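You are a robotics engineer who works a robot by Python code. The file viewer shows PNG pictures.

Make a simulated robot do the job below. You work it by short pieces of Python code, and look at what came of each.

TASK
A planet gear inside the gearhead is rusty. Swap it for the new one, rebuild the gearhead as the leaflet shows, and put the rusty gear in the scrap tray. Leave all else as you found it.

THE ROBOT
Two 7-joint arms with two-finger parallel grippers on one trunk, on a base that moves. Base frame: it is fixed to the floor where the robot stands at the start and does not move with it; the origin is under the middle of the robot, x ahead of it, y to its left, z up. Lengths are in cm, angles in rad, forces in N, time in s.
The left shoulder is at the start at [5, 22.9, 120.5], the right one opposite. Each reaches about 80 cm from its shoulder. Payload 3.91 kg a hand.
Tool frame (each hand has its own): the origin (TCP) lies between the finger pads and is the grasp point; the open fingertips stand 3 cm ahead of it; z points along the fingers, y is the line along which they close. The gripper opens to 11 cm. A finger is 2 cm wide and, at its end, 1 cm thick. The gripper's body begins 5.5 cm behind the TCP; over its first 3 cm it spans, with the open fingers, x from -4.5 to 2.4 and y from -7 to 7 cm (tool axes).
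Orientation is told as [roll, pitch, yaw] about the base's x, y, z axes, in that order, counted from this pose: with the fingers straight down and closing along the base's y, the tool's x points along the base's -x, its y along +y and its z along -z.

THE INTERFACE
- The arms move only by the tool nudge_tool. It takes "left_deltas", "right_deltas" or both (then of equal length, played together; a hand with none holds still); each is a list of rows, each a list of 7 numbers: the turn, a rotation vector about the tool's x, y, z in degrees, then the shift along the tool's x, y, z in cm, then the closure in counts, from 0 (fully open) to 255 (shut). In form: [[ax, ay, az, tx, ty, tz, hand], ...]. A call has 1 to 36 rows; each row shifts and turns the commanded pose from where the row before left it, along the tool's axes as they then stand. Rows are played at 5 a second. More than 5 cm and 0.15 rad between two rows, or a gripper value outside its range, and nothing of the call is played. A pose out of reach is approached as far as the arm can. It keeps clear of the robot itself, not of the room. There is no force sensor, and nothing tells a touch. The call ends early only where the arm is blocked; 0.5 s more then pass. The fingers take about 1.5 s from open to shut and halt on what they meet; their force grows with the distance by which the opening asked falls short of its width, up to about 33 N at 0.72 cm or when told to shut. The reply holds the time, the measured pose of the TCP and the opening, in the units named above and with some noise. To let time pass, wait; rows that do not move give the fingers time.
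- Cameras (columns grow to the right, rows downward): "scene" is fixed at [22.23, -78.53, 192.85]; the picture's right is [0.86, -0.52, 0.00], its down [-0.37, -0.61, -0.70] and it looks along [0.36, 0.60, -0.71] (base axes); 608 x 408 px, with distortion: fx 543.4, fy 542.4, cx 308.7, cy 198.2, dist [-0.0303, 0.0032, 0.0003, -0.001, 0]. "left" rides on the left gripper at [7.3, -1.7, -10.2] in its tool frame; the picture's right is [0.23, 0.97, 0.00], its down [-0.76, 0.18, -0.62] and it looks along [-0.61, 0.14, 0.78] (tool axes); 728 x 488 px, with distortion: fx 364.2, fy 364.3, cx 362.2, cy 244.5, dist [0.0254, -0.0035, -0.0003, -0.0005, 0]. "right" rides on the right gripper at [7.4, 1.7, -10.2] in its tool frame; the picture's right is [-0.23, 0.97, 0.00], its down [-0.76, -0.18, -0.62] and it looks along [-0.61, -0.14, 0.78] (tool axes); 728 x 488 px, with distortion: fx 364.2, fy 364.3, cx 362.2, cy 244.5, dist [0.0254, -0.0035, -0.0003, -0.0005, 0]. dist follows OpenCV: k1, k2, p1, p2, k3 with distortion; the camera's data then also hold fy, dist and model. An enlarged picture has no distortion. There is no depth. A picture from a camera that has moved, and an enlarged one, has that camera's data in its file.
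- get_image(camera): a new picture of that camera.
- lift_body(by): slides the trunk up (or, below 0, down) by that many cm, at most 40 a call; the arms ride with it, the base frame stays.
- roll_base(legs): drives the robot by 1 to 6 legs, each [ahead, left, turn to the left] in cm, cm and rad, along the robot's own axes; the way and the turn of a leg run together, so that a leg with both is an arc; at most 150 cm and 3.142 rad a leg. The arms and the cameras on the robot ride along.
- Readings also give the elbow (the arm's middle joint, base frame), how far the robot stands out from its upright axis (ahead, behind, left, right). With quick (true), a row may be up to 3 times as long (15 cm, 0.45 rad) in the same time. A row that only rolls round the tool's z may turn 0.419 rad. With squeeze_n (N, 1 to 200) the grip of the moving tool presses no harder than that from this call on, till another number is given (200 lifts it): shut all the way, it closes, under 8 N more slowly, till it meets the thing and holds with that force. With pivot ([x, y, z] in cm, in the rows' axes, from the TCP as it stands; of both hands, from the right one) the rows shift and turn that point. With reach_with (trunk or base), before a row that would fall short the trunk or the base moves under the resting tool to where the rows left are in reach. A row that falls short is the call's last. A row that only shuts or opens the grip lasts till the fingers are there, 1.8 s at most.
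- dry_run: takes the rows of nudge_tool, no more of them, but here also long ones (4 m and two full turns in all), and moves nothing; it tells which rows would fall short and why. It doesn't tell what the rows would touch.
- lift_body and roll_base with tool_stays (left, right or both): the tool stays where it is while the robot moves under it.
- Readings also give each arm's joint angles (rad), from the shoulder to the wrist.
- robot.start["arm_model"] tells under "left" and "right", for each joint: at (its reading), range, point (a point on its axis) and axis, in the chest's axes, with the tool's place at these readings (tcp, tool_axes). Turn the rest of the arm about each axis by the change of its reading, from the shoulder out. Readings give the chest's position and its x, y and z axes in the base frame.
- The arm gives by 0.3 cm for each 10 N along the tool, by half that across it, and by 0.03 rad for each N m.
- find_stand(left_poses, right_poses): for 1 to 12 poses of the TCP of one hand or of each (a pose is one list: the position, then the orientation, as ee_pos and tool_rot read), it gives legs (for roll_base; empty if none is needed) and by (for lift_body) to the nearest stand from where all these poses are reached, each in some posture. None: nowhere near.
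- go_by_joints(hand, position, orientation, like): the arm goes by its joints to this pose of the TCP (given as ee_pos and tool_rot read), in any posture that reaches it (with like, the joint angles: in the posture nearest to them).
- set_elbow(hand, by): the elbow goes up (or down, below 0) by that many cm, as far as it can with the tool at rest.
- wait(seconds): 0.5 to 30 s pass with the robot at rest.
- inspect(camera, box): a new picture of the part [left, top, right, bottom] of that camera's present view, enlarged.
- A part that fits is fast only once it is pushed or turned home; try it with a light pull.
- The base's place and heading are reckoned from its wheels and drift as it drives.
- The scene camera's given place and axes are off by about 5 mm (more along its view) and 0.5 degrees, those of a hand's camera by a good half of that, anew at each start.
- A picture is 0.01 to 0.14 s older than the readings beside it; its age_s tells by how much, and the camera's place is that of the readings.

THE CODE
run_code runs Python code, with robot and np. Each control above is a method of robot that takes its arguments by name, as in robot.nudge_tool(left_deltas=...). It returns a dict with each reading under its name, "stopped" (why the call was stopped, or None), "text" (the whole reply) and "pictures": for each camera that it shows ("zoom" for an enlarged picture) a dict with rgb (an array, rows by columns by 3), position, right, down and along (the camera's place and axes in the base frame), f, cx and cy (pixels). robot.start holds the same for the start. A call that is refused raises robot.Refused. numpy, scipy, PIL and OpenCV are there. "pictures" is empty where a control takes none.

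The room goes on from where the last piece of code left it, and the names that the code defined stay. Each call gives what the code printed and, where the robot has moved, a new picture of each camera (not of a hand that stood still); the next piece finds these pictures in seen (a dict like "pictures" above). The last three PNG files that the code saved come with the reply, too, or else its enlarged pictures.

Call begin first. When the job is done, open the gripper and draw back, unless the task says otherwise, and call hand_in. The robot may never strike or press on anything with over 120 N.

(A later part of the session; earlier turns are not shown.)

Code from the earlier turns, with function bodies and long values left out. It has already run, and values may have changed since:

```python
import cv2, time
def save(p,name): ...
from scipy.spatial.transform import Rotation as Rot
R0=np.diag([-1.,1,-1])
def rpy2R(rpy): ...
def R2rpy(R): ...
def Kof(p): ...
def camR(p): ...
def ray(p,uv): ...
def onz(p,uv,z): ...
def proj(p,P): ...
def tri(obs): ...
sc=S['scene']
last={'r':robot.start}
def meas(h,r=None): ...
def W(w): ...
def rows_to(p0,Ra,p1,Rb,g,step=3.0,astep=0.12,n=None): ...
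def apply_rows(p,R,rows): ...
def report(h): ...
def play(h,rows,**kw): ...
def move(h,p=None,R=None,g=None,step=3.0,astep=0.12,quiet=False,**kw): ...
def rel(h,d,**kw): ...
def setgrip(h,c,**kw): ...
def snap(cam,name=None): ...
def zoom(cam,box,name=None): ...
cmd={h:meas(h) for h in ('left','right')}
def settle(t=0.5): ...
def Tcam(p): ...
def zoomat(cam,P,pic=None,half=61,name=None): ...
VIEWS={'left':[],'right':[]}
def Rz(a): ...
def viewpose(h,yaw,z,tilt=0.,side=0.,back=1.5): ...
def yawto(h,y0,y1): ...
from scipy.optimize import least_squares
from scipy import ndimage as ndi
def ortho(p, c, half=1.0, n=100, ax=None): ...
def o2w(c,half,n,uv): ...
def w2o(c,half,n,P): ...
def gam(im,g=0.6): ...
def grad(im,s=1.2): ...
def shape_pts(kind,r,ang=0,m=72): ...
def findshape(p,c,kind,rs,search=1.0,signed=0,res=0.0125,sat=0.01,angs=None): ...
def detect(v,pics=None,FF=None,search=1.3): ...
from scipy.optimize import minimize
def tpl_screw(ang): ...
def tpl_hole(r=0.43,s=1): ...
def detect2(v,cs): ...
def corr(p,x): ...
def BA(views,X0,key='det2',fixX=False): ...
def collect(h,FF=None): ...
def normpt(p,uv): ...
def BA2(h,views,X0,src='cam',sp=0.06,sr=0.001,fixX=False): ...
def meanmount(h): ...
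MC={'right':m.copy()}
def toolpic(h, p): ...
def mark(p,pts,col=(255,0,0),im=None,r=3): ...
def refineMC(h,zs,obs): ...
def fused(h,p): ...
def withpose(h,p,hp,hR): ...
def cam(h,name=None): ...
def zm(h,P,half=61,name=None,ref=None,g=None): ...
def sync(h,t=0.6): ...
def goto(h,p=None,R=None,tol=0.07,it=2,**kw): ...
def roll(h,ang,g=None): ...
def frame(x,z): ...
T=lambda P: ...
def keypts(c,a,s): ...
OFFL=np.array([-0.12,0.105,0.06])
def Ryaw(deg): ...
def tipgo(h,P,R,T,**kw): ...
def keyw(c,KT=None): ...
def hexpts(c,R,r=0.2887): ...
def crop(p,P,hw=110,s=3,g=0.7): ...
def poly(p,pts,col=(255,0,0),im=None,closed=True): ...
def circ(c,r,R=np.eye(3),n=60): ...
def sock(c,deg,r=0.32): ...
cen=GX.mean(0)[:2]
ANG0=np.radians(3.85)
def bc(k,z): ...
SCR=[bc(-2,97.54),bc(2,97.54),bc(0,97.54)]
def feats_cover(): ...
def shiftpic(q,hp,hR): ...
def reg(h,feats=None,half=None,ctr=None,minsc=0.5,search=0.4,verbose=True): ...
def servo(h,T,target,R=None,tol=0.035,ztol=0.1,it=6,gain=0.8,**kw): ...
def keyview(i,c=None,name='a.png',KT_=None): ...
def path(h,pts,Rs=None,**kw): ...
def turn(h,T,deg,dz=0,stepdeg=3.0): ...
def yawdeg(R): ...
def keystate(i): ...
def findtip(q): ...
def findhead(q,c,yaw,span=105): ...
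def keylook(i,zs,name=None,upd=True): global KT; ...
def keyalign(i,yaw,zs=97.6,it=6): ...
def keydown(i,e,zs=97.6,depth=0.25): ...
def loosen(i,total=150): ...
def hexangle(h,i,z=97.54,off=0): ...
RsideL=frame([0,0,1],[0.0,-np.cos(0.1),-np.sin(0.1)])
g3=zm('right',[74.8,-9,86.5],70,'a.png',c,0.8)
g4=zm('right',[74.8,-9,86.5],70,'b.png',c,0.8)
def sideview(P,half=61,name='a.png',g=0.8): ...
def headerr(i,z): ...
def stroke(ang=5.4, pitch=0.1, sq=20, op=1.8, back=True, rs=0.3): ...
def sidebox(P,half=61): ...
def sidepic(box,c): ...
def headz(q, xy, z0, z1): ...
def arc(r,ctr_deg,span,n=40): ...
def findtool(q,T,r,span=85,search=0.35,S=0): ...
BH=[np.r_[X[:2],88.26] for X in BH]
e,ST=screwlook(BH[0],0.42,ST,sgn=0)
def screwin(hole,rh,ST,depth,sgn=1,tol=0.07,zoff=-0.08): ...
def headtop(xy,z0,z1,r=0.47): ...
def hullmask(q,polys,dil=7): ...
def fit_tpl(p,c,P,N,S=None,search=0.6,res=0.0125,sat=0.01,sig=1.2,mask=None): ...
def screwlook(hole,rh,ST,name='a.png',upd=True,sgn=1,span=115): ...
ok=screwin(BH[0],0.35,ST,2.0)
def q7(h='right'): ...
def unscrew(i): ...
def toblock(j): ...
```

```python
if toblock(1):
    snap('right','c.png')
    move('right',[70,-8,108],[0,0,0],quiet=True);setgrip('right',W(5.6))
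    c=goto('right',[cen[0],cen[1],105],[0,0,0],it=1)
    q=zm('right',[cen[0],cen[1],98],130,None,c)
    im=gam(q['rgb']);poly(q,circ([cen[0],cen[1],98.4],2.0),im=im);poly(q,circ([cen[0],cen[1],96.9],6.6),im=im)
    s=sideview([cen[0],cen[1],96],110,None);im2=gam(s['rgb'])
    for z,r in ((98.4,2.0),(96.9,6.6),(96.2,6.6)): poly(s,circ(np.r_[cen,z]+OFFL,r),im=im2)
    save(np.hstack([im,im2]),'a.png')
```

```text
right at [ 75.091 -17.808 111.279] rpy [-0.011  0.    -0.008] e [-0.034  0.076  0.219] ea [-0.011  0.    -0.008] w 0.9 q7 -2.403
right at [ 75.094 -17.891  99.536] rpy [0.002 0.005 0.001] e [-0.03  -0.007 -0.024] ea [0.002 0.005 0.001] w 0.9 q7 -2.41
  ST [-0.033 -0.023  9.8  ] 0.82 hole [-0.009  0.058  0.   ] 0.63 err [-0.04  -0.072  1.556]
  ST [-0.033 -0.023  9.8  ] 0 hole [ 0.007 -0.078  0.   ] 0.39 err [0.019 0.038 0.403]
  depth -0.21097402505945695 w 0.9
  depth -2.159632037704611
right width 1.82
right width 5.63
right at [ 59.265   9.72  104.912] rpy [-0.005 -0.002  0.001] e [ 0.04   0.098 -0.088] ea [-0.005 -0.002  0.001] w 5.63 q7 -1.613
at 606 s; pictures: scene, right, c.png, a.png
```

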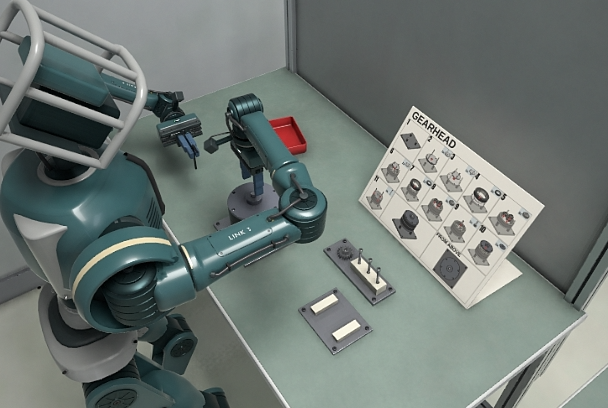

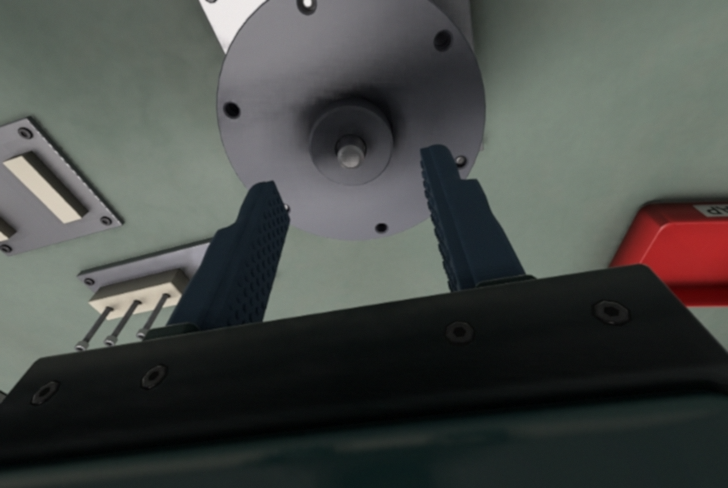

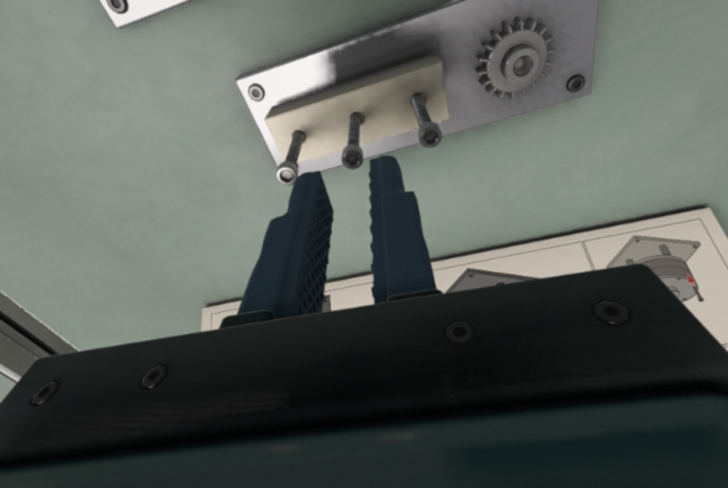

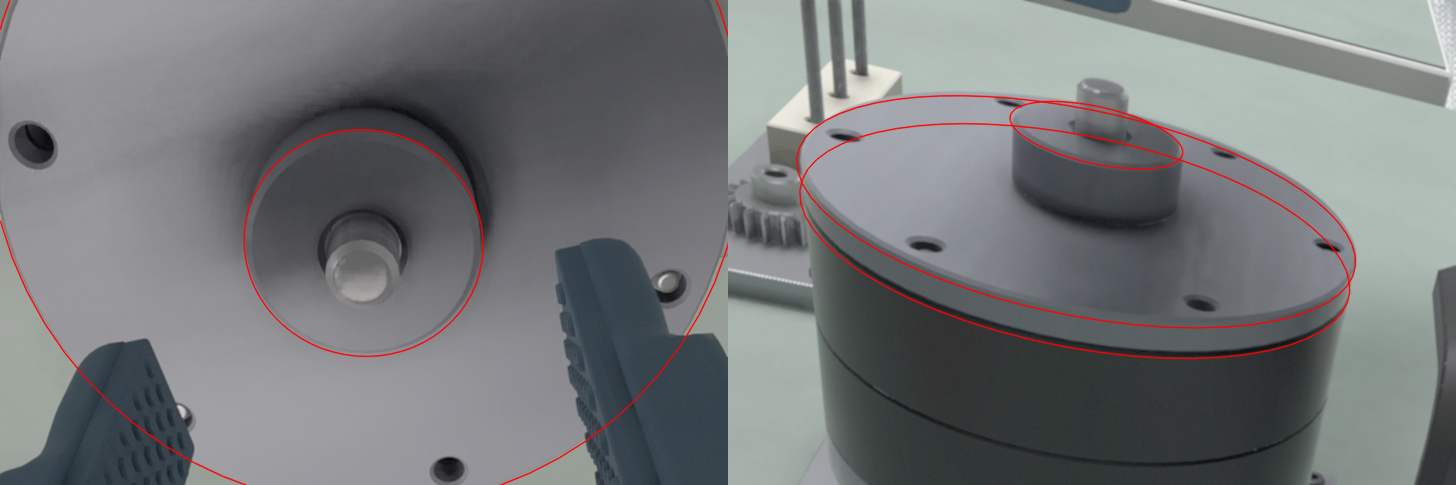

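```python
c=goto('right',[cen[0],cen[1],100.2],[0,0,0],step=1.0,it=2)
setgrip('right',255,squeeze_n=30);settle();c=cam('right');COV0=(c['hp'].copy(),c['hR'].copy());print(c['hp'],R2rpy(c['hR']))
qc0=zm('right',[cen[0],cen[1],97],200,None,c)
rel('right',[0,0,1.0],step=0.2,quiet=True);settle();s1=sideview([cen[0],cen[1],97],110,None)
rel('right',[0,0,3.0],step=0.5);settle();s2=sideview([cen[0],cen[1],98],110,None)
save(np.hstack([gam(s1['rgb']),gam(s2['rgb'])]),'a.png')
```

```text
right at [ 59.299   9.496 100.215] rpy [0.    0.004 0.001] e [ 0.074 -0.126  0.015] ea [0.    0.004 0.001] w 5.61 q7 -1.625
right width 3.94
[ 59.305   9.606 100.235] [0.002 0.004 0.001]
right p [ 59.23   9.7  104.21] rpy [0.001 0.005 0.002] err [0.005 0.078 0.01 ] aerr [0.001 0.005 0.002] w 3.94 q [ 1.55   0.047 -1.477  1.567 -1.587  1.662 -1.618]
at 616 s; pictures: scene, right, a.png
```

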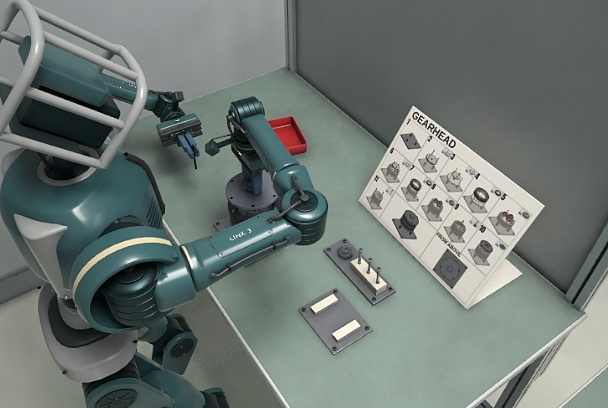

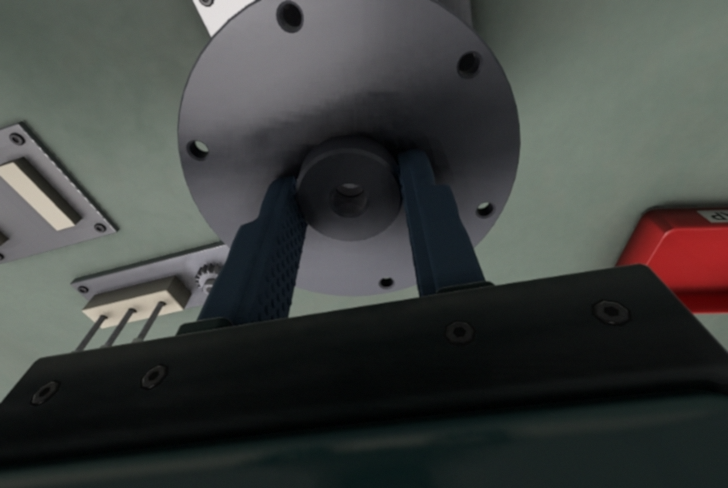

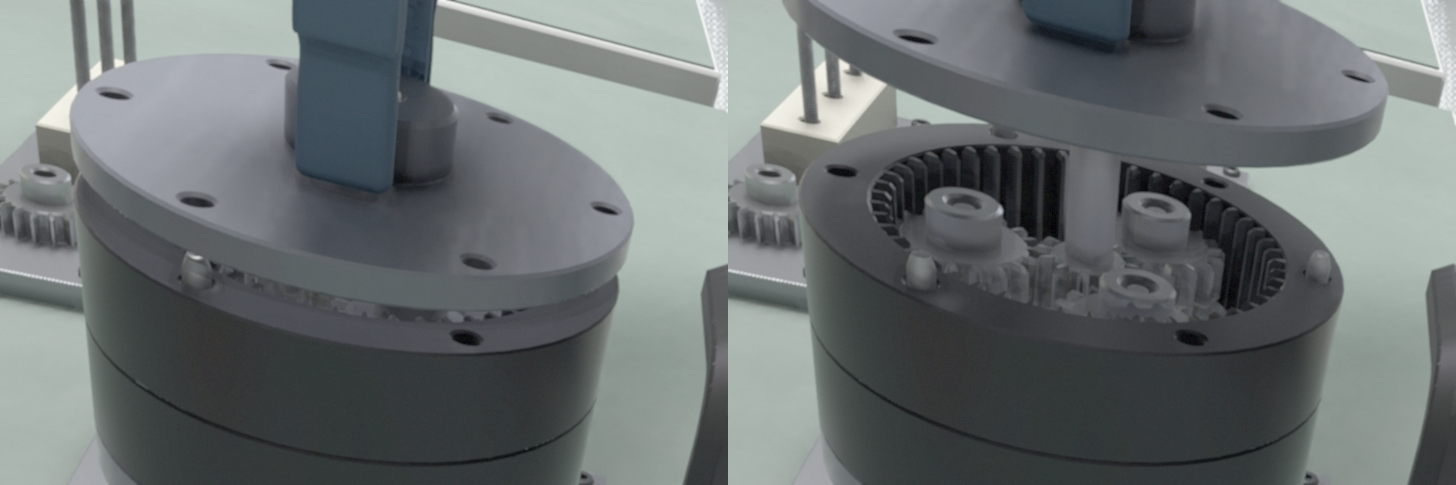

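```python
c=cam('left');pl=withpose('left',zoom('left',[130,170,252,252]),c['hp'],c['hR']);save(gam(pl['rgb']),'b.png')
move('right',[cen[0],cen[1],113],[0,0,0],quiet=True)
Rup=frame([0,0,1],[0.0,-np.cos(0.3),np.sin(0.3)]);c=goto('left',[52,32,101.5],Rup,it=0)
zm('left',[cen[0],cen[1],109],120,'a.png',c,0.7)
goto('left',[52,32,100.5],RsideL,it=0)
v=VIEWS['right'][0];save(np.hstack([gam(VIEWS['right'][k]['pic']['rgb']) for k in (6,7)]),'c.png')
```

```text
left at [ 52.061  32.084 101.368] rpy [ 3.131  1.27  -1.586] e [ 0.061  0.084 -0.132] ea [-0.     0.003 -0.004] w 0.38 q7 -2.354
left at [ 51.925  32.211 100.482] rpy [0.013 1.469 1.579] e [-0.075  0.211 -0.018] ea [ 0.002  0.001 -0.005] w 0.38 q7 -2.135
at 621 s; pictures: scene, right, b.png, a.png, c.png
```

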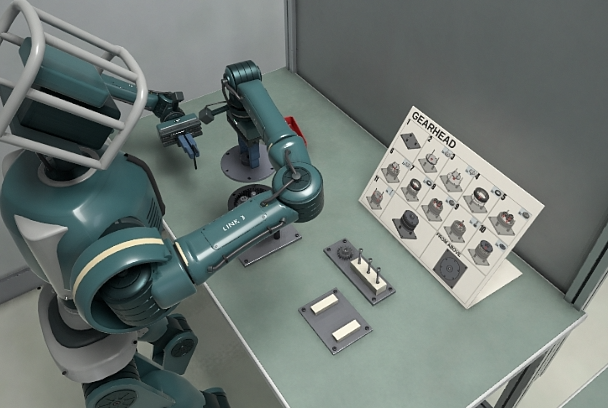

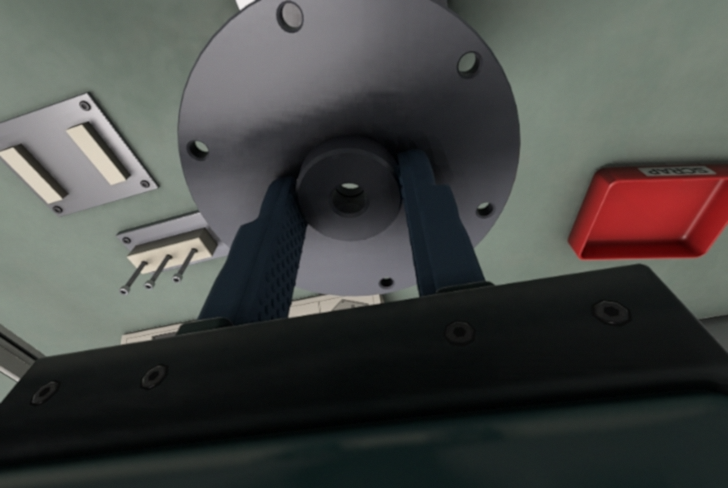

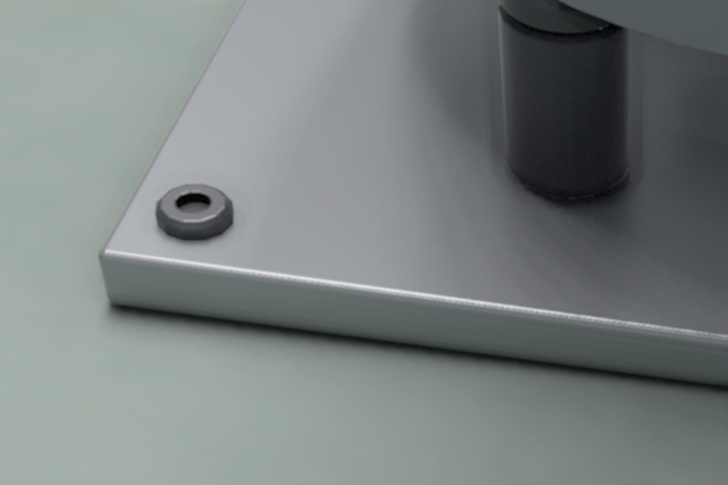

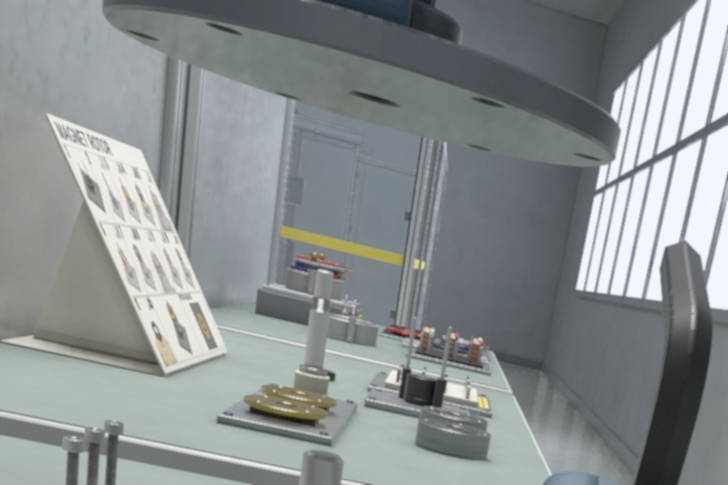

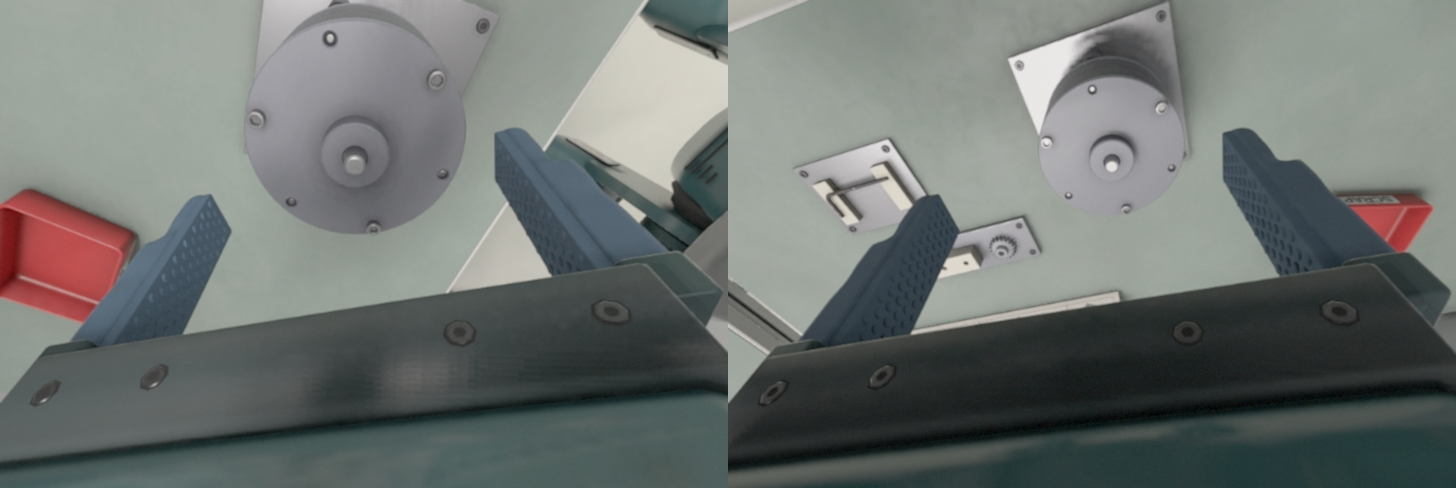

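```python
dg=np.array([np.cos(ANG0+np.pi/4),np.sin(ANG0+np.pi/4),0]);nn=np.array([-dg[1],dg[0],0]);c3=np.r_[cen,0]+OFFL
for uv in ((100,253),(107,305),(193,199)):
    o,d=ray(pl,uv);X=o+d*((c3-o)@nn)/(d@nn);print(X-OFFL,(X-c3)@dg/2**.5)
pv=corr(VIEWS['right'][7]['pic'],MC['right']);pv2=corr(VIEWS['right'][6]['pic'],MC['right'])
print(tri([(pv,(1019-728,65)),(pv2,(483,25))]))
for uv in ((290,407),(585,316),(104,131)): print(onz(sc,uv,84.6))
move('right',[62,-20,110],[0,0,0],quiet=True);c=goto('right',[64,-42,96],[0,0,0],it=1)
```

```text
[66.997 18.515 85.924] 8.351123041266645
[67.035 18.558 84.975] 8.39163114289995
[66.118 17.509 86.312] 7.406101395466345
(array([52.263,  1.62 , 86.161]), [0.015, 0.015])
[ 43.205 -36.564  84.6  ]
[112.324 -53.601  84.6  ]
[37.002 72.125 84.6  ]
right at [ 64.082 -41.948  96.055] rpy [-0.007 -0.001 -0.002] e [0.082 0.052 0.055] ea [-0.007 -0.001 -0.002] w 0.0 q7 -2.794
at 627 s; pictures: scene, right
```

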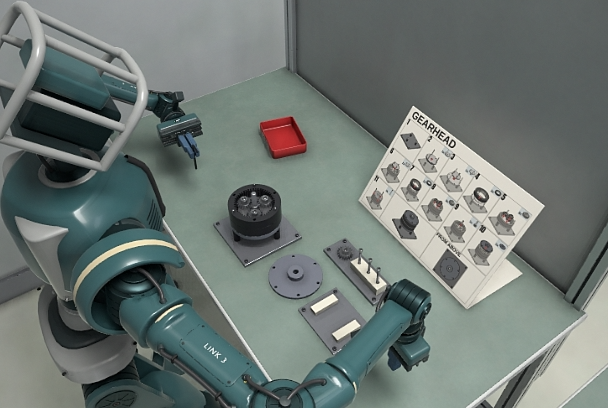

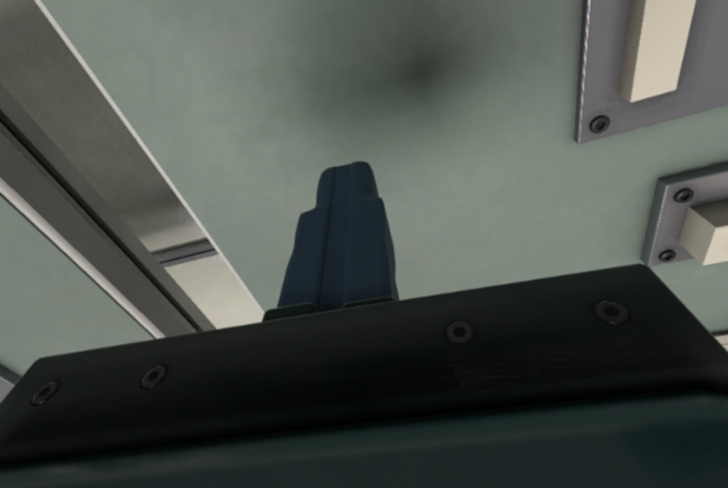

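```python
setgrip('right',W(6.0),squeeze_n=200)
print(onz(snap('scene'),(295,272),87))
zoom('scene',[205,170,405,350],'a.png')
move('right',[60,-25,102],[0,0,0],quiet=True);c=goto('right',[58,-7,101],[0,0,0],it=1)
cv1=zm('right',[61,-7,85.7],150,'b.png',c,0.7)
sideview([cen[0],cen[1],96],100,'c.png')
```

```text
right width 6.03
[60.328 -9.211 87.   ]
right at [ 57.907  -7.17  100.975] rpy [ 0.    -0.004 -0.002] e [-0.093 -0.17  -0.025] ea [ 0.    -0.004 -0.002] w 6.03 q7 -1.712
at 634 s; pictures: scene, right, a.png, b.png, c.png
```

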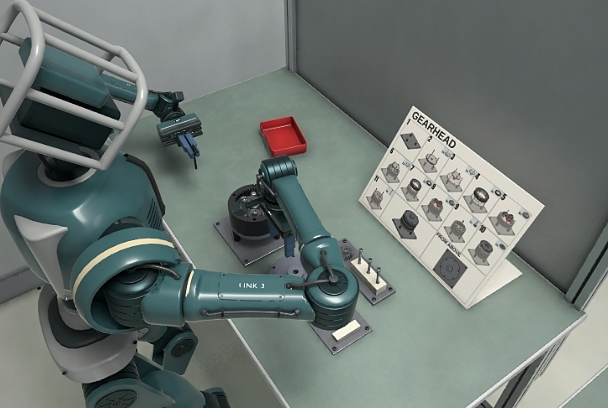

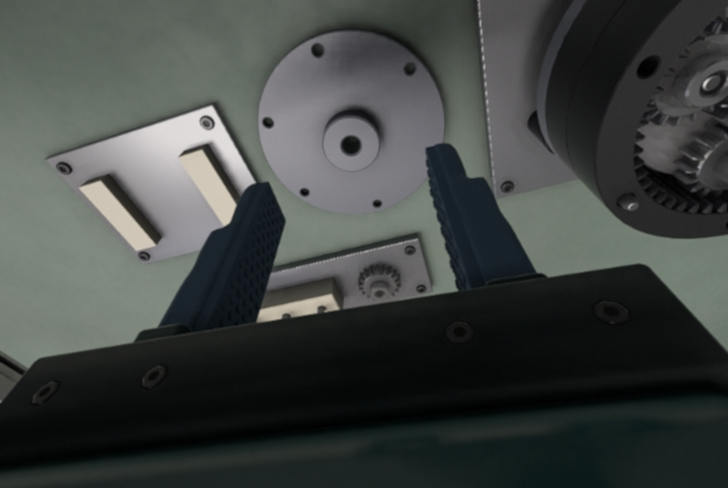

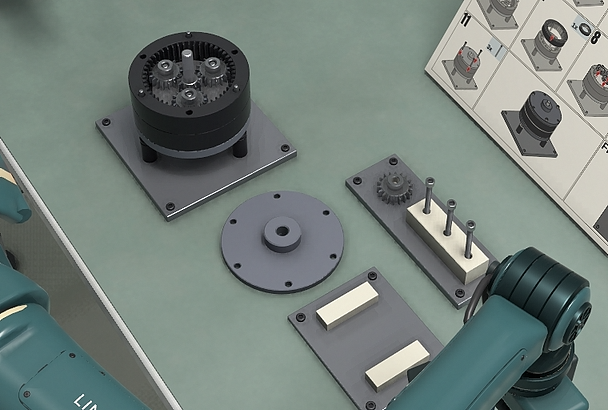

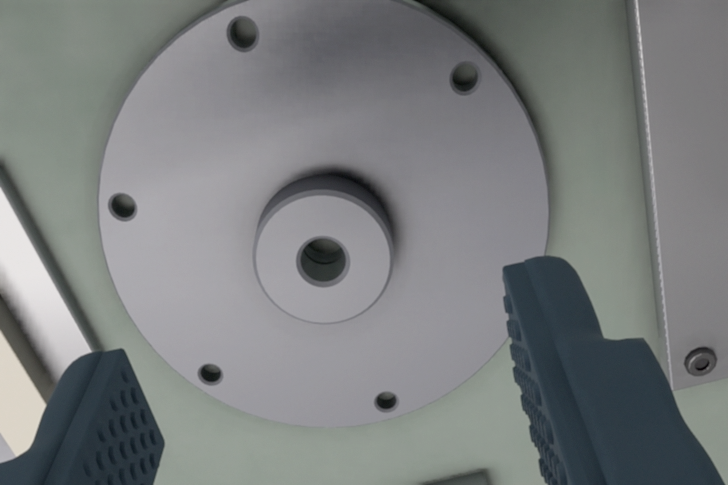

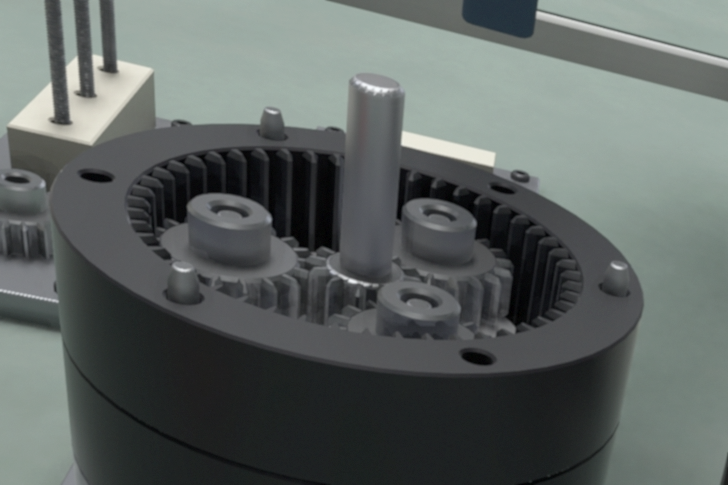

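```python
setgrip('right',0)
move('right',[60,0,108],[0,0,0],quiet=True)
c=goto('right',[cen[0]+1.5,cen[1],106],[0,0.35,0],it=0)
t1=zm('right',[cen[0],cen[1],95],150,'a.png',c,0.7)
c=goto('right',[cen[0],cen[1]-1.5,106],Rz(-1.57)@rpy2R([0,0.35,0]),it=0)
t2=zm('right',[cen[0],cen[1],95],150,'b.png',c,0.7)
```

```text
right width 11.01
right at [ 60.526   9.331 106.155] rpy [0.003 0.35  0.002] e [-0.199 -0.291  0.155] ea [ 0.002 -0.     0.001] w 11.01 q7 -1.829
right at [ 58.858   7.855 106.163] rpy [-0.002  0.351 -1.573] e [-0.368 -0.268  0.163] ea [ 0.001  0.002 -0.003] w 11.01 q7 -0.065
at 642 s; pictures: scene, right, a.png, b.png
```

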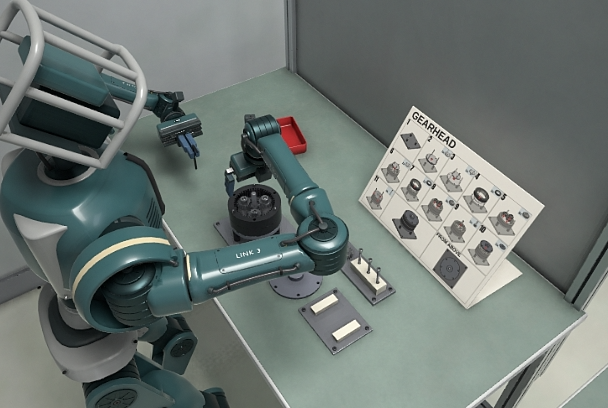

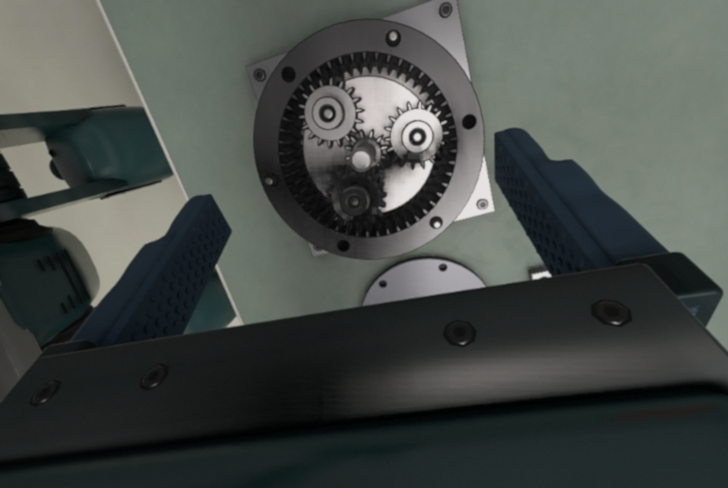

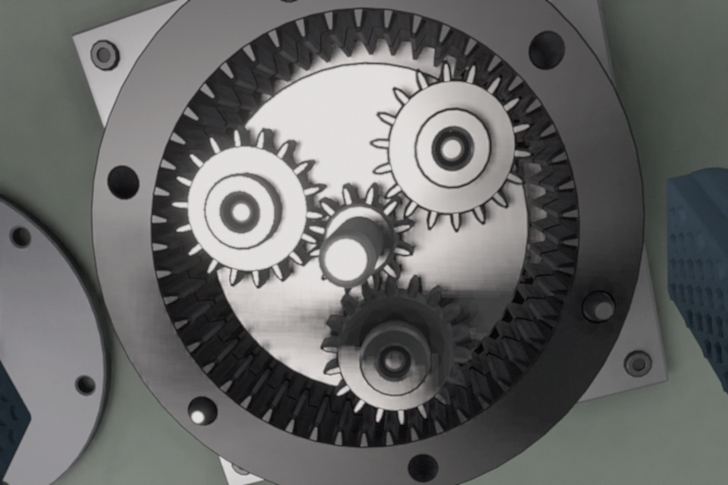

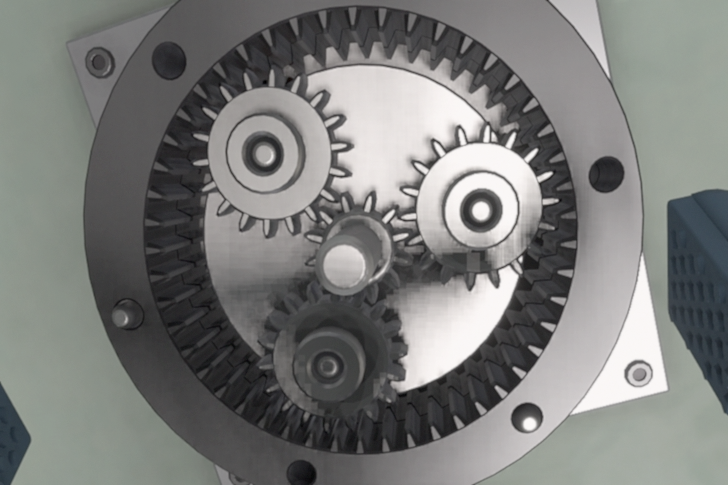

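```python
Hs=[(243,33),(465,77),(386,401),(210,374),(122,206)]
for z in (85.4,85.6,85.8):
    X=np.array([fit_tpl(cv1,onz(cv1,uv,z),*tpl_hole(),search=0.2)[0] for uv in Hs])
    o=least_squares(lambda x:np.linalg.norm(X[:,:2]-x[:2],axis=1)-x[2],[60,-7,5.8]);print(z,o.x,np.degrees(np.arctan2(X[:,1]-o.x[1],X[:,0]-o.x[0])))
# upper stage heights
for n,a,b in [('pinA',(452,148),(264,154)),('pinB',(241,212),(327,368)),('pinC',(394,361),(481,210)),('shaft',(347,261),(344,265)),('hole S1',(547,50),(170,61)),('hole S2',(423,467),(605,174)),('dowel',(598,305),None)]:
    if b: print(n,*tri([(t1,a),(t2,b)]))
save(np.hstack([gam(ortho(t,[cen[0],cen[1],95.0],5.5,660)) for t in (t1,t2)]),'a.png')
```

```text
85.4 [60.872 -8.204  5.887] [-173.487  126.44     6.575  -53.483 -113.462]
85.6 [60.794 -8.179  5.841] [-173.484  126.446    6.573  -53.484 -113.459]
85.8 [60.716 -8.153  5.794] [-173.479  126.452    6.572  -53.491 -113.458]
pinA [57.535 12.079 96.622] [0.007, 0.007]
pinB [57.88   7.095 96.812] [0.034, 0.034]
pinC [62.071  9.855 96.435] [0.007, 0.007]
shaft [ 59.14    9.6   100.084] [0.018, 0.018]
hole S1 [56.026 14.359 96.87 ] [0.011, 0.011]
hole S2 [64.834 10.046 96.599] [0.011, 0.011]
at 642 s; pictures: a.png
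```

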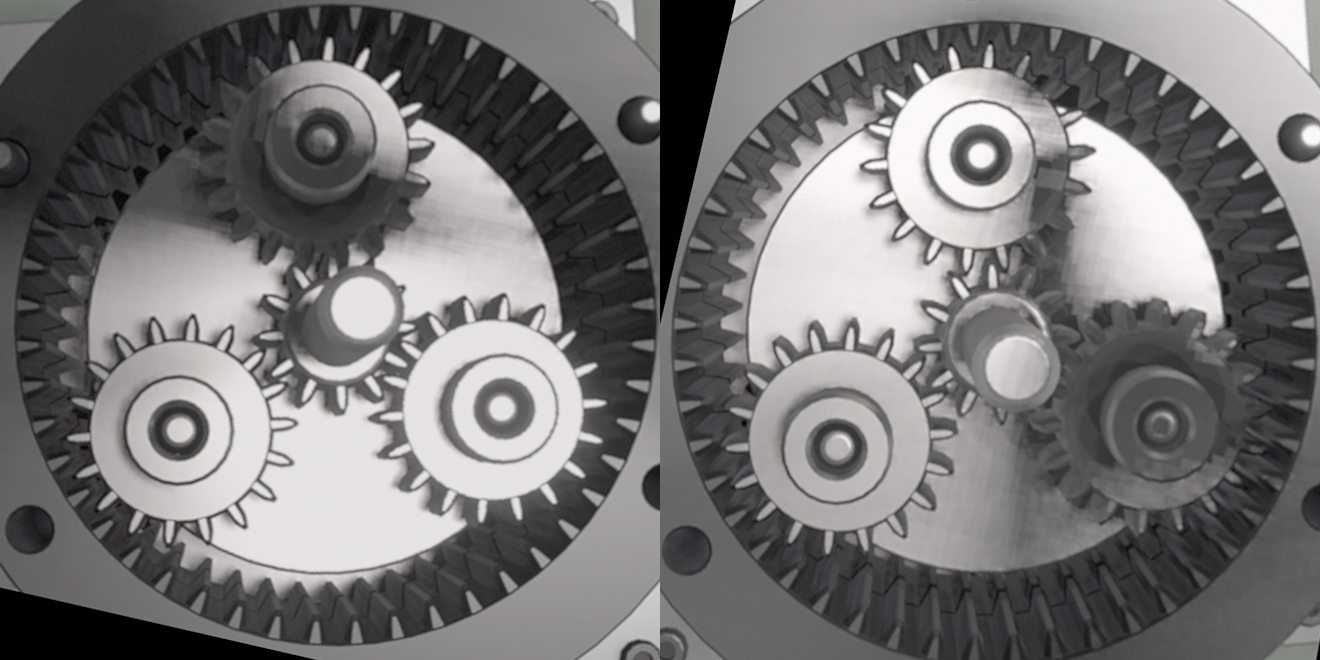

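```python
sv=sideview([cen[0],cen[1],96.5],95,'a.png',0.7)
sv_=shiftpic(sv,sv['hp']-OFFL,sv['hR'])
im=gam(sv['rgb'],0.7)
for k in range(6): poly(sv_,circ(bc(k,96.3),0.36),im=im)
poly(sv_,circ(np.r_[cen,96.3],6.45),im=im)
save(im,'a.png')
```

```text
at 642 s; pictures: a.png
```

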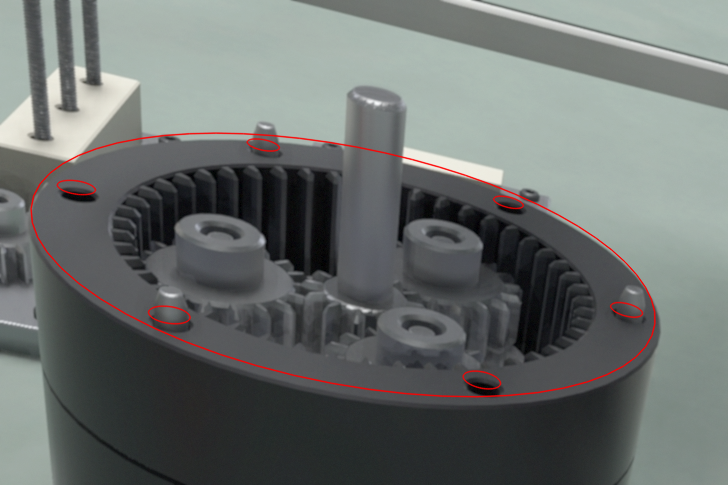

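```python
ZB=84.97;ZR=96.2
def regpts(q,obs,sp=(0.2,0.2,0.15),sr=0.002,px=None):
    def res(x):
        qq=shiftpic(q,q['hp']+x[:3],Rot.from_rotvec(x[3:]).as_matrix()@q['hR'])
        return np.r_[np.concatenate([(proj(qq,P)[0]-uv)/(px or q['f']*0.0008) for P,uv in obs]),x[:3]/sp,x[3:]/sr]
    o=least_squares(res,np.zeros(6),loss='soft_l1',x_scale=[1,1,1,.02,.02,.02]);x=o.x
    print('  regpts',x[:3],x[3:],'rms',res(x)[:-6].std().round(2));return shiftpic(q,q['hp']+x[:3],Rot.from_rotvec(x[3:]).as_matrix()@q['hR'])
svr=regpts(sv_,[(bc(0,ZR),(78,193)),(bc(2,ZR),(484,386)),(bc(-2,ZR),(510,207)),(bc(3,ZR),(629,314)),(bc(1,ZR),(171,322))])
t1r=regpts(t1,[(bc(2,ZR),(547,50)),(bc(0,ZR),(423,467)),(bc(-2,ZR),(123,182)),(bc(1,ZR),(598,305)),(bc(-1,ZR),(202,410))])
t2r=regpts(t2,[(bc(2,ZR),(170,61)),(bc(0,ZR),(605,174)),(bc(-2,ZR),(301,474)),(bc(3,ZR),(128,314)),(bc(-1,ZR),(527,417))])
PL=[]
for n,a,b,c_ in [('A',(452,148),(264,154),(421,329)),('B',(240,212),(326,369),(443,236)),('C',(394,362),(481,210),(220,231)),('shaft',(347,261),(344,265),(376,97))]:
    X,e=tri([(t1r,a),(t2r,b),(svr,c_)]);d=X[:2]-cen;print(n,X,e,np.hypot(*d),np.degrees(np.arctan2(d[1],d[0])));PL.append(X)
im=gam(svr['rgb'],0.7)
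for X in PL[:3]:
    poly(svr,circ(np.r_[X[:2],X[2]-0.08],0.95),im=im);poly(svr,circ(np.r_[X[:2],X[2]-1.0],1.55),(0,255,0),im=im)
save(im,'a.png')
for n,a,b in [('hub',(330,311),(366,278)),('disc',(332,266),(364,233)),('peg',(330,285),(366,250))]: print(n,*tri([(g3,a),(g4,b)]))
save(np.hstack([gam(ortho(t,[74.5,-9.4,87.2],2.5,500)) for t in (g3,g4)]),'b.png')
```

```text
regpts [ 0.073 -0.121 -0.033] [ 0.    -0.001 -0.   ] rms 0.33
  regpts [ 0.026 -0.017 -0.007] [ 0. -0. -0.] rms 0.74
  regpts [ 0.117 -0.011 -0.113] [ 0. -0. -0.] rms 0.61
A [57.571 12.094 96.002] [0.004, 0.001, 0.004] 2.9741777690776736 123.7881821608485
B [57.902  6.929 96.05 ] [0.025, 0.034, 0.011] 3.001070746019472 -116.17662351674025
C [62.2    9.823 96.069] [0.006, 0.007, 0.009] 2.981176855763706 3.8622899189135302
shaft [59.212  9.525 99.309] [0.034, 0.024, 0.011] 0.09845242200918522 -98.03553896807358
hub [74.459 -8.913 88.084] [0.044, 0.044]
disc [74.464 -8.924 87.039] [0.037, 0.037]
peg [74.446 -8.909 87.493] [0.049, 0.049]
at 642 s; pictures: a.png, b.png
```

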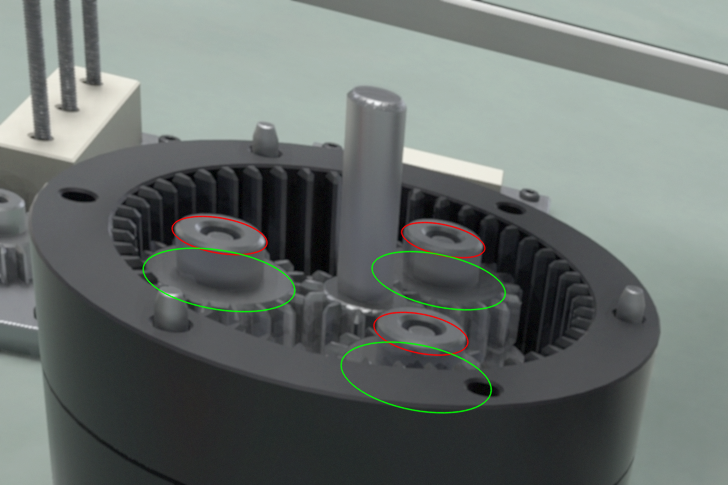

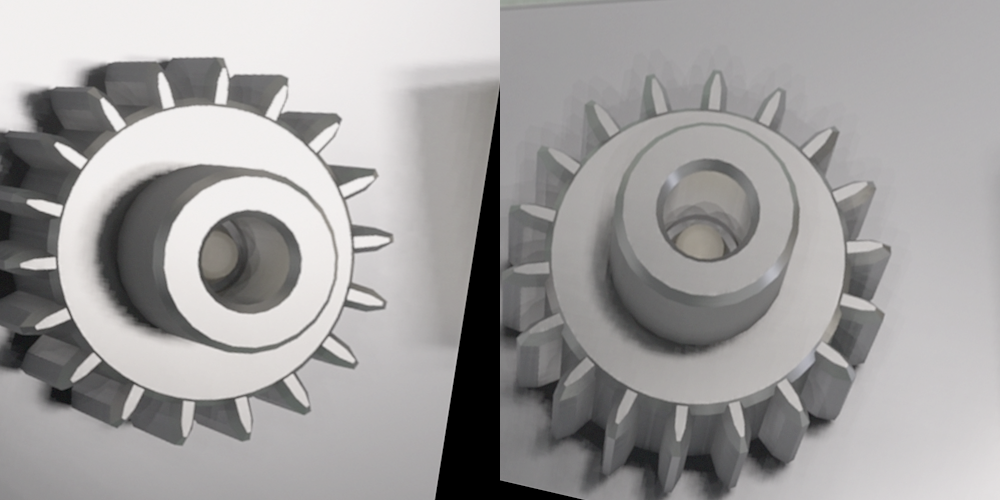

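```python
CV=np.array([60.72,-8.15,85.77]);CVA=6.55
move('right',[60,-2,108],[0,0,0],quiet=True);setgrip('right',W(5.4))
c=goto('right',CV+[0,0,7],[0,0,0],it=0);c=goto('right',CV+[0,0,3.15],[0,0,0],it=2,step=1)
setgrip('right',255,squeeze_n=30);settle()
def coverpose(verbose=True,name=None):
    # cover holes in the tool frame
    c=cam('right');q=withpose('right',zoom('right',[170,0,530,241]),np.zeros(3),R0);obs=[]
    for k in (3,2,-2,1):
        a=np.radians(CVA+60*k);P=np.array([5.8*np.cos(a),5.8*np.sin(a),-3.15]);X,s=fit_tpl(q,P,*tpl_hole(),search=0.5)
        if s>0.45: obs.append((k,proj(q,X)[0]))
    def model(x,k):
        a=np.radians(CVA+60*k);return x[:3]+Rot.from_rotvec(x[3:]).as_matrix()@np.array([5.8*np.cos(a),5.8*np.sin(a),0])
    o=least_squares(lambda x:np.r_[np.concatenate([proj(q,model(x,k))[0]-uv for k,uv in obs]),x[3:5]*10],[0,0,-3.15,0,0,0])
    if verbose: print('  cover in hand',o.x,'n',len(obs),'w',last['r']['right_gripper_width'],'z',c['hp'][2])
    if name: save(gam(q['rgb']),name)
    return o.x
coverpose()
rel('right',[0,0,0.4],step=0.1,quiet=True);settle();coverpose()
settle(5);coverpose()
for d in ([1,0,0],[-1,0,0],[0,1,0],[0,-1,0]):
    rel('right',d,step=0.3,quiet=True)
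settle();coverpose()
for k in range(2):
    rel('right',[0,1.2,0],step=3,quiet=True);rel('right',[0,-2.4,0],step=3,quiet=True);rel('right',[0,1.2,0],step=3,quiet=True);settle();coverpose()
    if last['r']['right_gripper_width']<3: break
```

```text
right width 5.34
right at [60.476 -8.342 92.796] rpy [ 0.008 -0.002  0.002] e [-0.244 -0.192  0.026] ea [ 0.008 -0.002  0.002] w 5.34 q7 -1.82
right at [60.723 -8.193 88.866] rpy [-0.006 -0.006 -0.005] e [ 0.003 -0.043 -0.054] ea [-0.006 -0.006 -0.005] w 5.34 q7 -1.817
right width 3.92
  cover in hand [ 0.061 -0.002 -3.323  0.006  0.013 -0.01 ] n 4 w 3.92 z 89.04596648267903
  cover in hand [ 0.062 -0.004 -3.322  0.006  0.012 -0.01 ] n 4 w 3.92 z 89.23507776888127
  cover in hand [ 0.063 -0.003 -3.322  0.005  0.011 -0.01 ] n 4 w 3.92 z 89.22497755179695
  cover in hand [ 0.064 -0.006 -3.328  0.004  0.011 -0.011] n 4 w 3.92 z 89.36704074345377
  cover in hand [ 0.064 -0.006 -3.327  0.004  0.011 -0.011] n 4 w 3.92 z 89.30306461963701
  cover in hand [ 0.063 -0.006 -3.327  0.004  0.012 -0.011] n 4 w 3.92 z 89.18135687735023
at 670 s; pictures: scene, right, 1173_zoom.png, 1179_zoom.png, 1185_zoom.png
```

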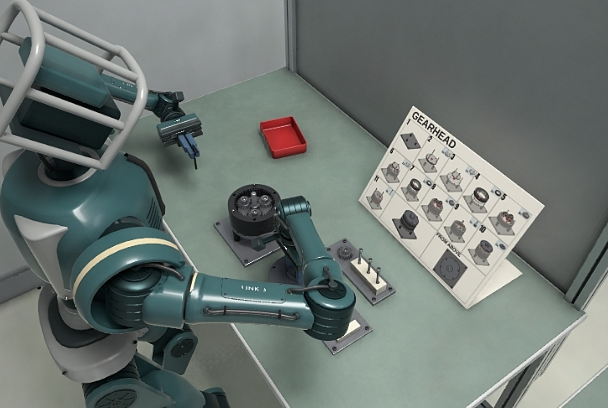

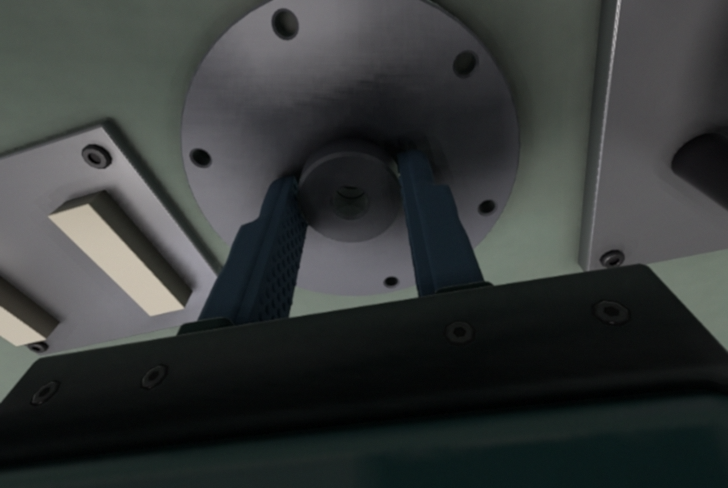

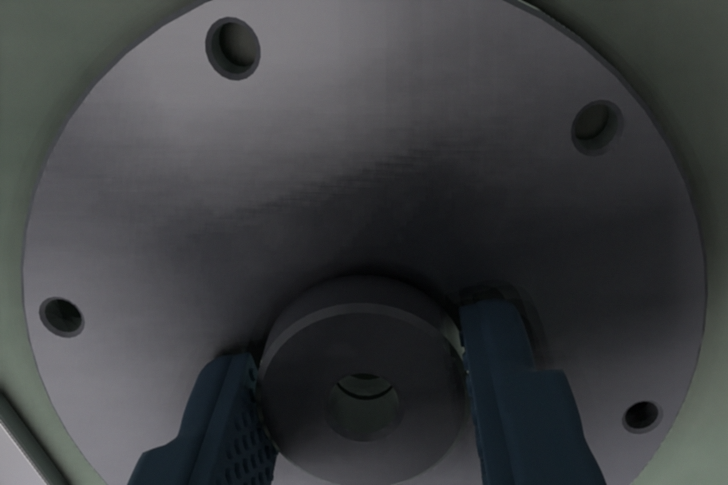

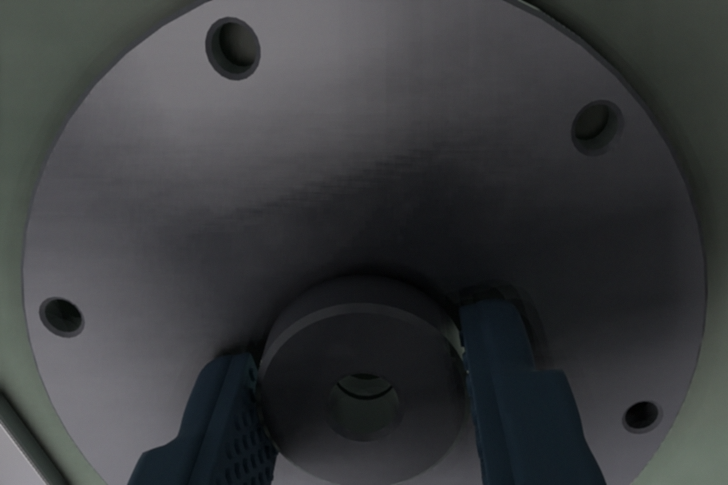

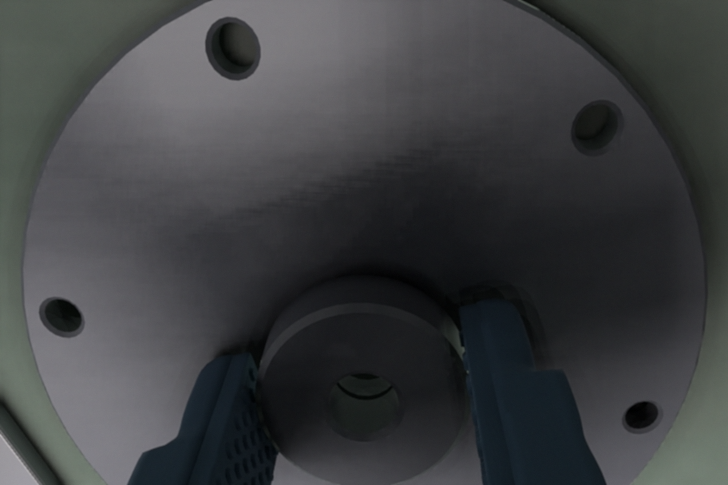

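```python
x0=coverpose()
for sq in (18,12,8,6,4,3,2):
    play('right',[[0,0,0,0,0,0,255]]*3,squeeze_n=sq);settle(1.0);print(sq);x=coverpose()
    if abs(x[2]-x0[2])>0.05: break
c=cam('right');rel('right',[0,0,-(c['hp'][2]+x[2]-85.75)],step=0.1,quiet=True);settle()
setgrip('right',W(5.4),squeeze_n=200);rel('right',[0,0,4],quiet=True);save(np.zeros((8,8,3),'u1'),'a.png')
```

```text
cover in hand [ 0.063 -0.007 -3.328  0.004  0.012 -0.011] n 4 w 3.92 z 89.18135687735023
18
  cover in hand [ 0.063 -0.007 -3.329  0.004  0.012 -0.011] n 4 w 3.94 z 89.17302672777046
12
  cover in hand [ 0.063 -0.007 -3.329  0.005  0.012 -0.011] n 4 w 3.94 z 89.16215773658493
8
  cover in hand [ 0.065 -0.008 -3.335  0.     0.013 -0.013] n 4 w 3.92 z 89.15649477506918
6
  cover in hand [ 0.065 -0.008 -3.336  0.     0.013 -0.013] n 4 w 3.92 z 89.15635967840012
4
  cover in hand [ 0.061  0.007 -3.462  0.005  0.007 -0.03 ] n 4 w 3.92 z 89.16558343337283
right width 5.39
at 681 s; pictures: scene, right, a.png
```

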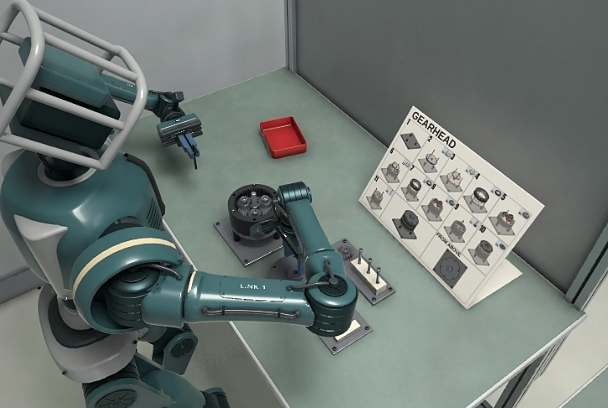

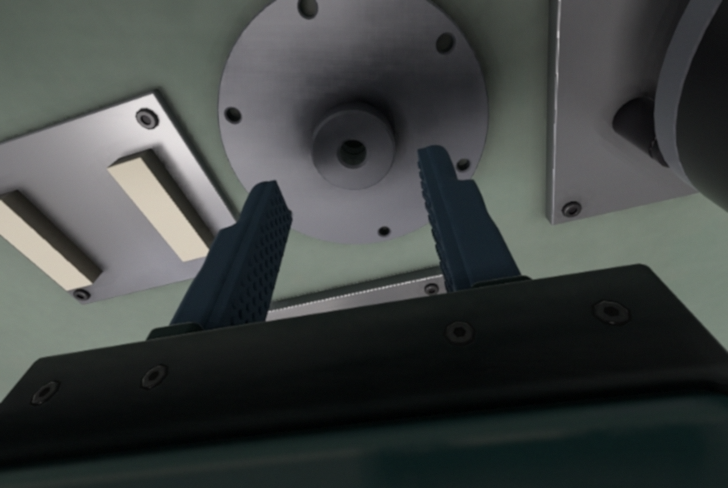

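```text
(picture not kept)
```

```python
def polar(q,c,r0,r1,nr=12,na=1440):
    a=np.arange(na)/na*2*np.pi;r=np.linspace(r0,r1,nr)
    P=np.array(c)+np.stack([r[:,None]*np.cos(a),r[:,None]*np.sin(a),np.zeros((nr,na))],-1)
    U=proj(q,P.reshape(-1,3)).reshape(nr,na,2).astype('f4');return cv2.remap(q['rgb'],U[...,0],U[...,1],cv2.INTER_LINEAR),a
def phase(q,c,r0,r1,n,sector=None):
    im,a=polar(q,c,r0,r1);g=np.log(im.astype(float).mean(2)+8).mean(0);g=g-ndi.uniform_filter1d(g,int(len(a)/n),mode='wrap')
    w=np.ones(len(a)) if sector is None else (np.cos(a-np.radians(sector[0]))>np.cos(np.radians(sector[1])))*1.
    f=(w*g*np.exp(1j*n*a)).sum()/w.sum();return np.degrees(np.angle(f)/n)%(360/n),abs(f)
def teeth(q,c,n,ph,r0,r1,im,col=(255,0,0)):
    for k in range(n):
        a=np.radians(ph+k*360/n);d=np.array([np.cos(a),np.sin(a),0]);poly(q,[np.array(c)+r0*d,np.array(c)+r1*d],col,im,False)
    return im
def pin(k,z,ca=3.85): a=np.radians(ca+120*k);return np.r_[cen+3*np.array([np.cos(a),np.sin(a)]),z]
for t in (t1r,t2r):
    print('ring',phase(t,np.r_[cen,96.1],4.85,5.0,48),'sun',phase(t,np.r_[cen,95.05],1.0,1.25,12),[phase(t,pin(k,95.05),1.6,1.85,18) for k in range(3)])
ims=[]
for t in (t1r,t2r):
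    im=gam(t['rgb'],0.7);teeth(t,np.r_[cen,96.1],48,phase(t,np.r_[cen,96.1],4.85,5.0,48)[0],4.7,5.2,im)
    for k in range(3): teeth(t,pin(k,95.05),18,phase(t,pin(k,95.05),1.6,1.85,18)[0],1.3,1.7,im,(0,255,0))
    teeth(t,np.r_[cen,95.05],12,phase(t,np.r_[cen,95.05],1.0,1.25,12)[0],0.8,1.1,im,(0,0,255));ims.append(im)
save(np.hstack(ims),'b.png')
move('right',[60,-6,108],[0,0,0],quiet=True);setgrip('right',W(2.4))
c=goto('right',[59.22,9.58,104],[0,0,0],it=1);c=goto('right',[59.22,9.58,100.0],[0,0,0],it=1,step=1)
setgrip('right',255,squeeze_n=200);settle();c=cam('right');SUN0=(c['hp'].copy(),c['hR'].copy());print(c['hp'])
rel('right',[0,0,1.6],step=0.2,quiet=True);rel('right',[0,0,2.8],step=0.5);settle()
sideview([cen[0],cen[1],98],95,'a.png',0.7)
```

```text
ring (np.float64(3.9466941228759245), np.float64(0.22738577051914308)) sun (np.float64(18.93913905801206), np.float64(0.04577024983781282)) [(np.float64(15.958339299790644), np.float64(0.12157926820671577)), (np.float64(10.114164882279278), np.float64(0.06600739918763872)), (np.float64(13.590273778665084), np.float64(0.18633361397037948))]
ring (np.float64(3.8964863724376944), np.float64(0.1786015531222232)) sun (np.float64(16.517428979008123), np.float64(0.049933314264095155)) [(np.float64(14.490203291062938), np.float64(0.07152858583960497)), (np.float64(11.055751992796527), np.float64(0.06825841699127869)), (np.float64(12.442749507776046), np.float64(0.05831355534131649))]
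right width 2.43
right at [ 59.143   9.541 103.963] rpy [ 0.002  0.003 -0.001] e [-0.077 -0.039 -0.037] ea [ 0.002  0.003 -0.001] w 2.43 q7 -1.616
right at [ 59.147   9.619 100.023] rpy [-0.004 -0.005  0.002] e [-0.073  0.039  0.023] ea [-0.004 -0.005  0.002] w 2.43 q7 -1.609
right width 1.08
[ 59.146   9.609 100.022]
right p [ 59.09   9.66 104.47] rpy [-0.005 -0.006  0.003] err [-0.13  0.08  0.07] aerr [-0.005 -0.006  0.003] w 1.08 q [ 1.637  0.051 -1.555  1.576 -1.508  1.593 -1.611]
at 694 s; pictures: scene, right, b.png, a.png
```

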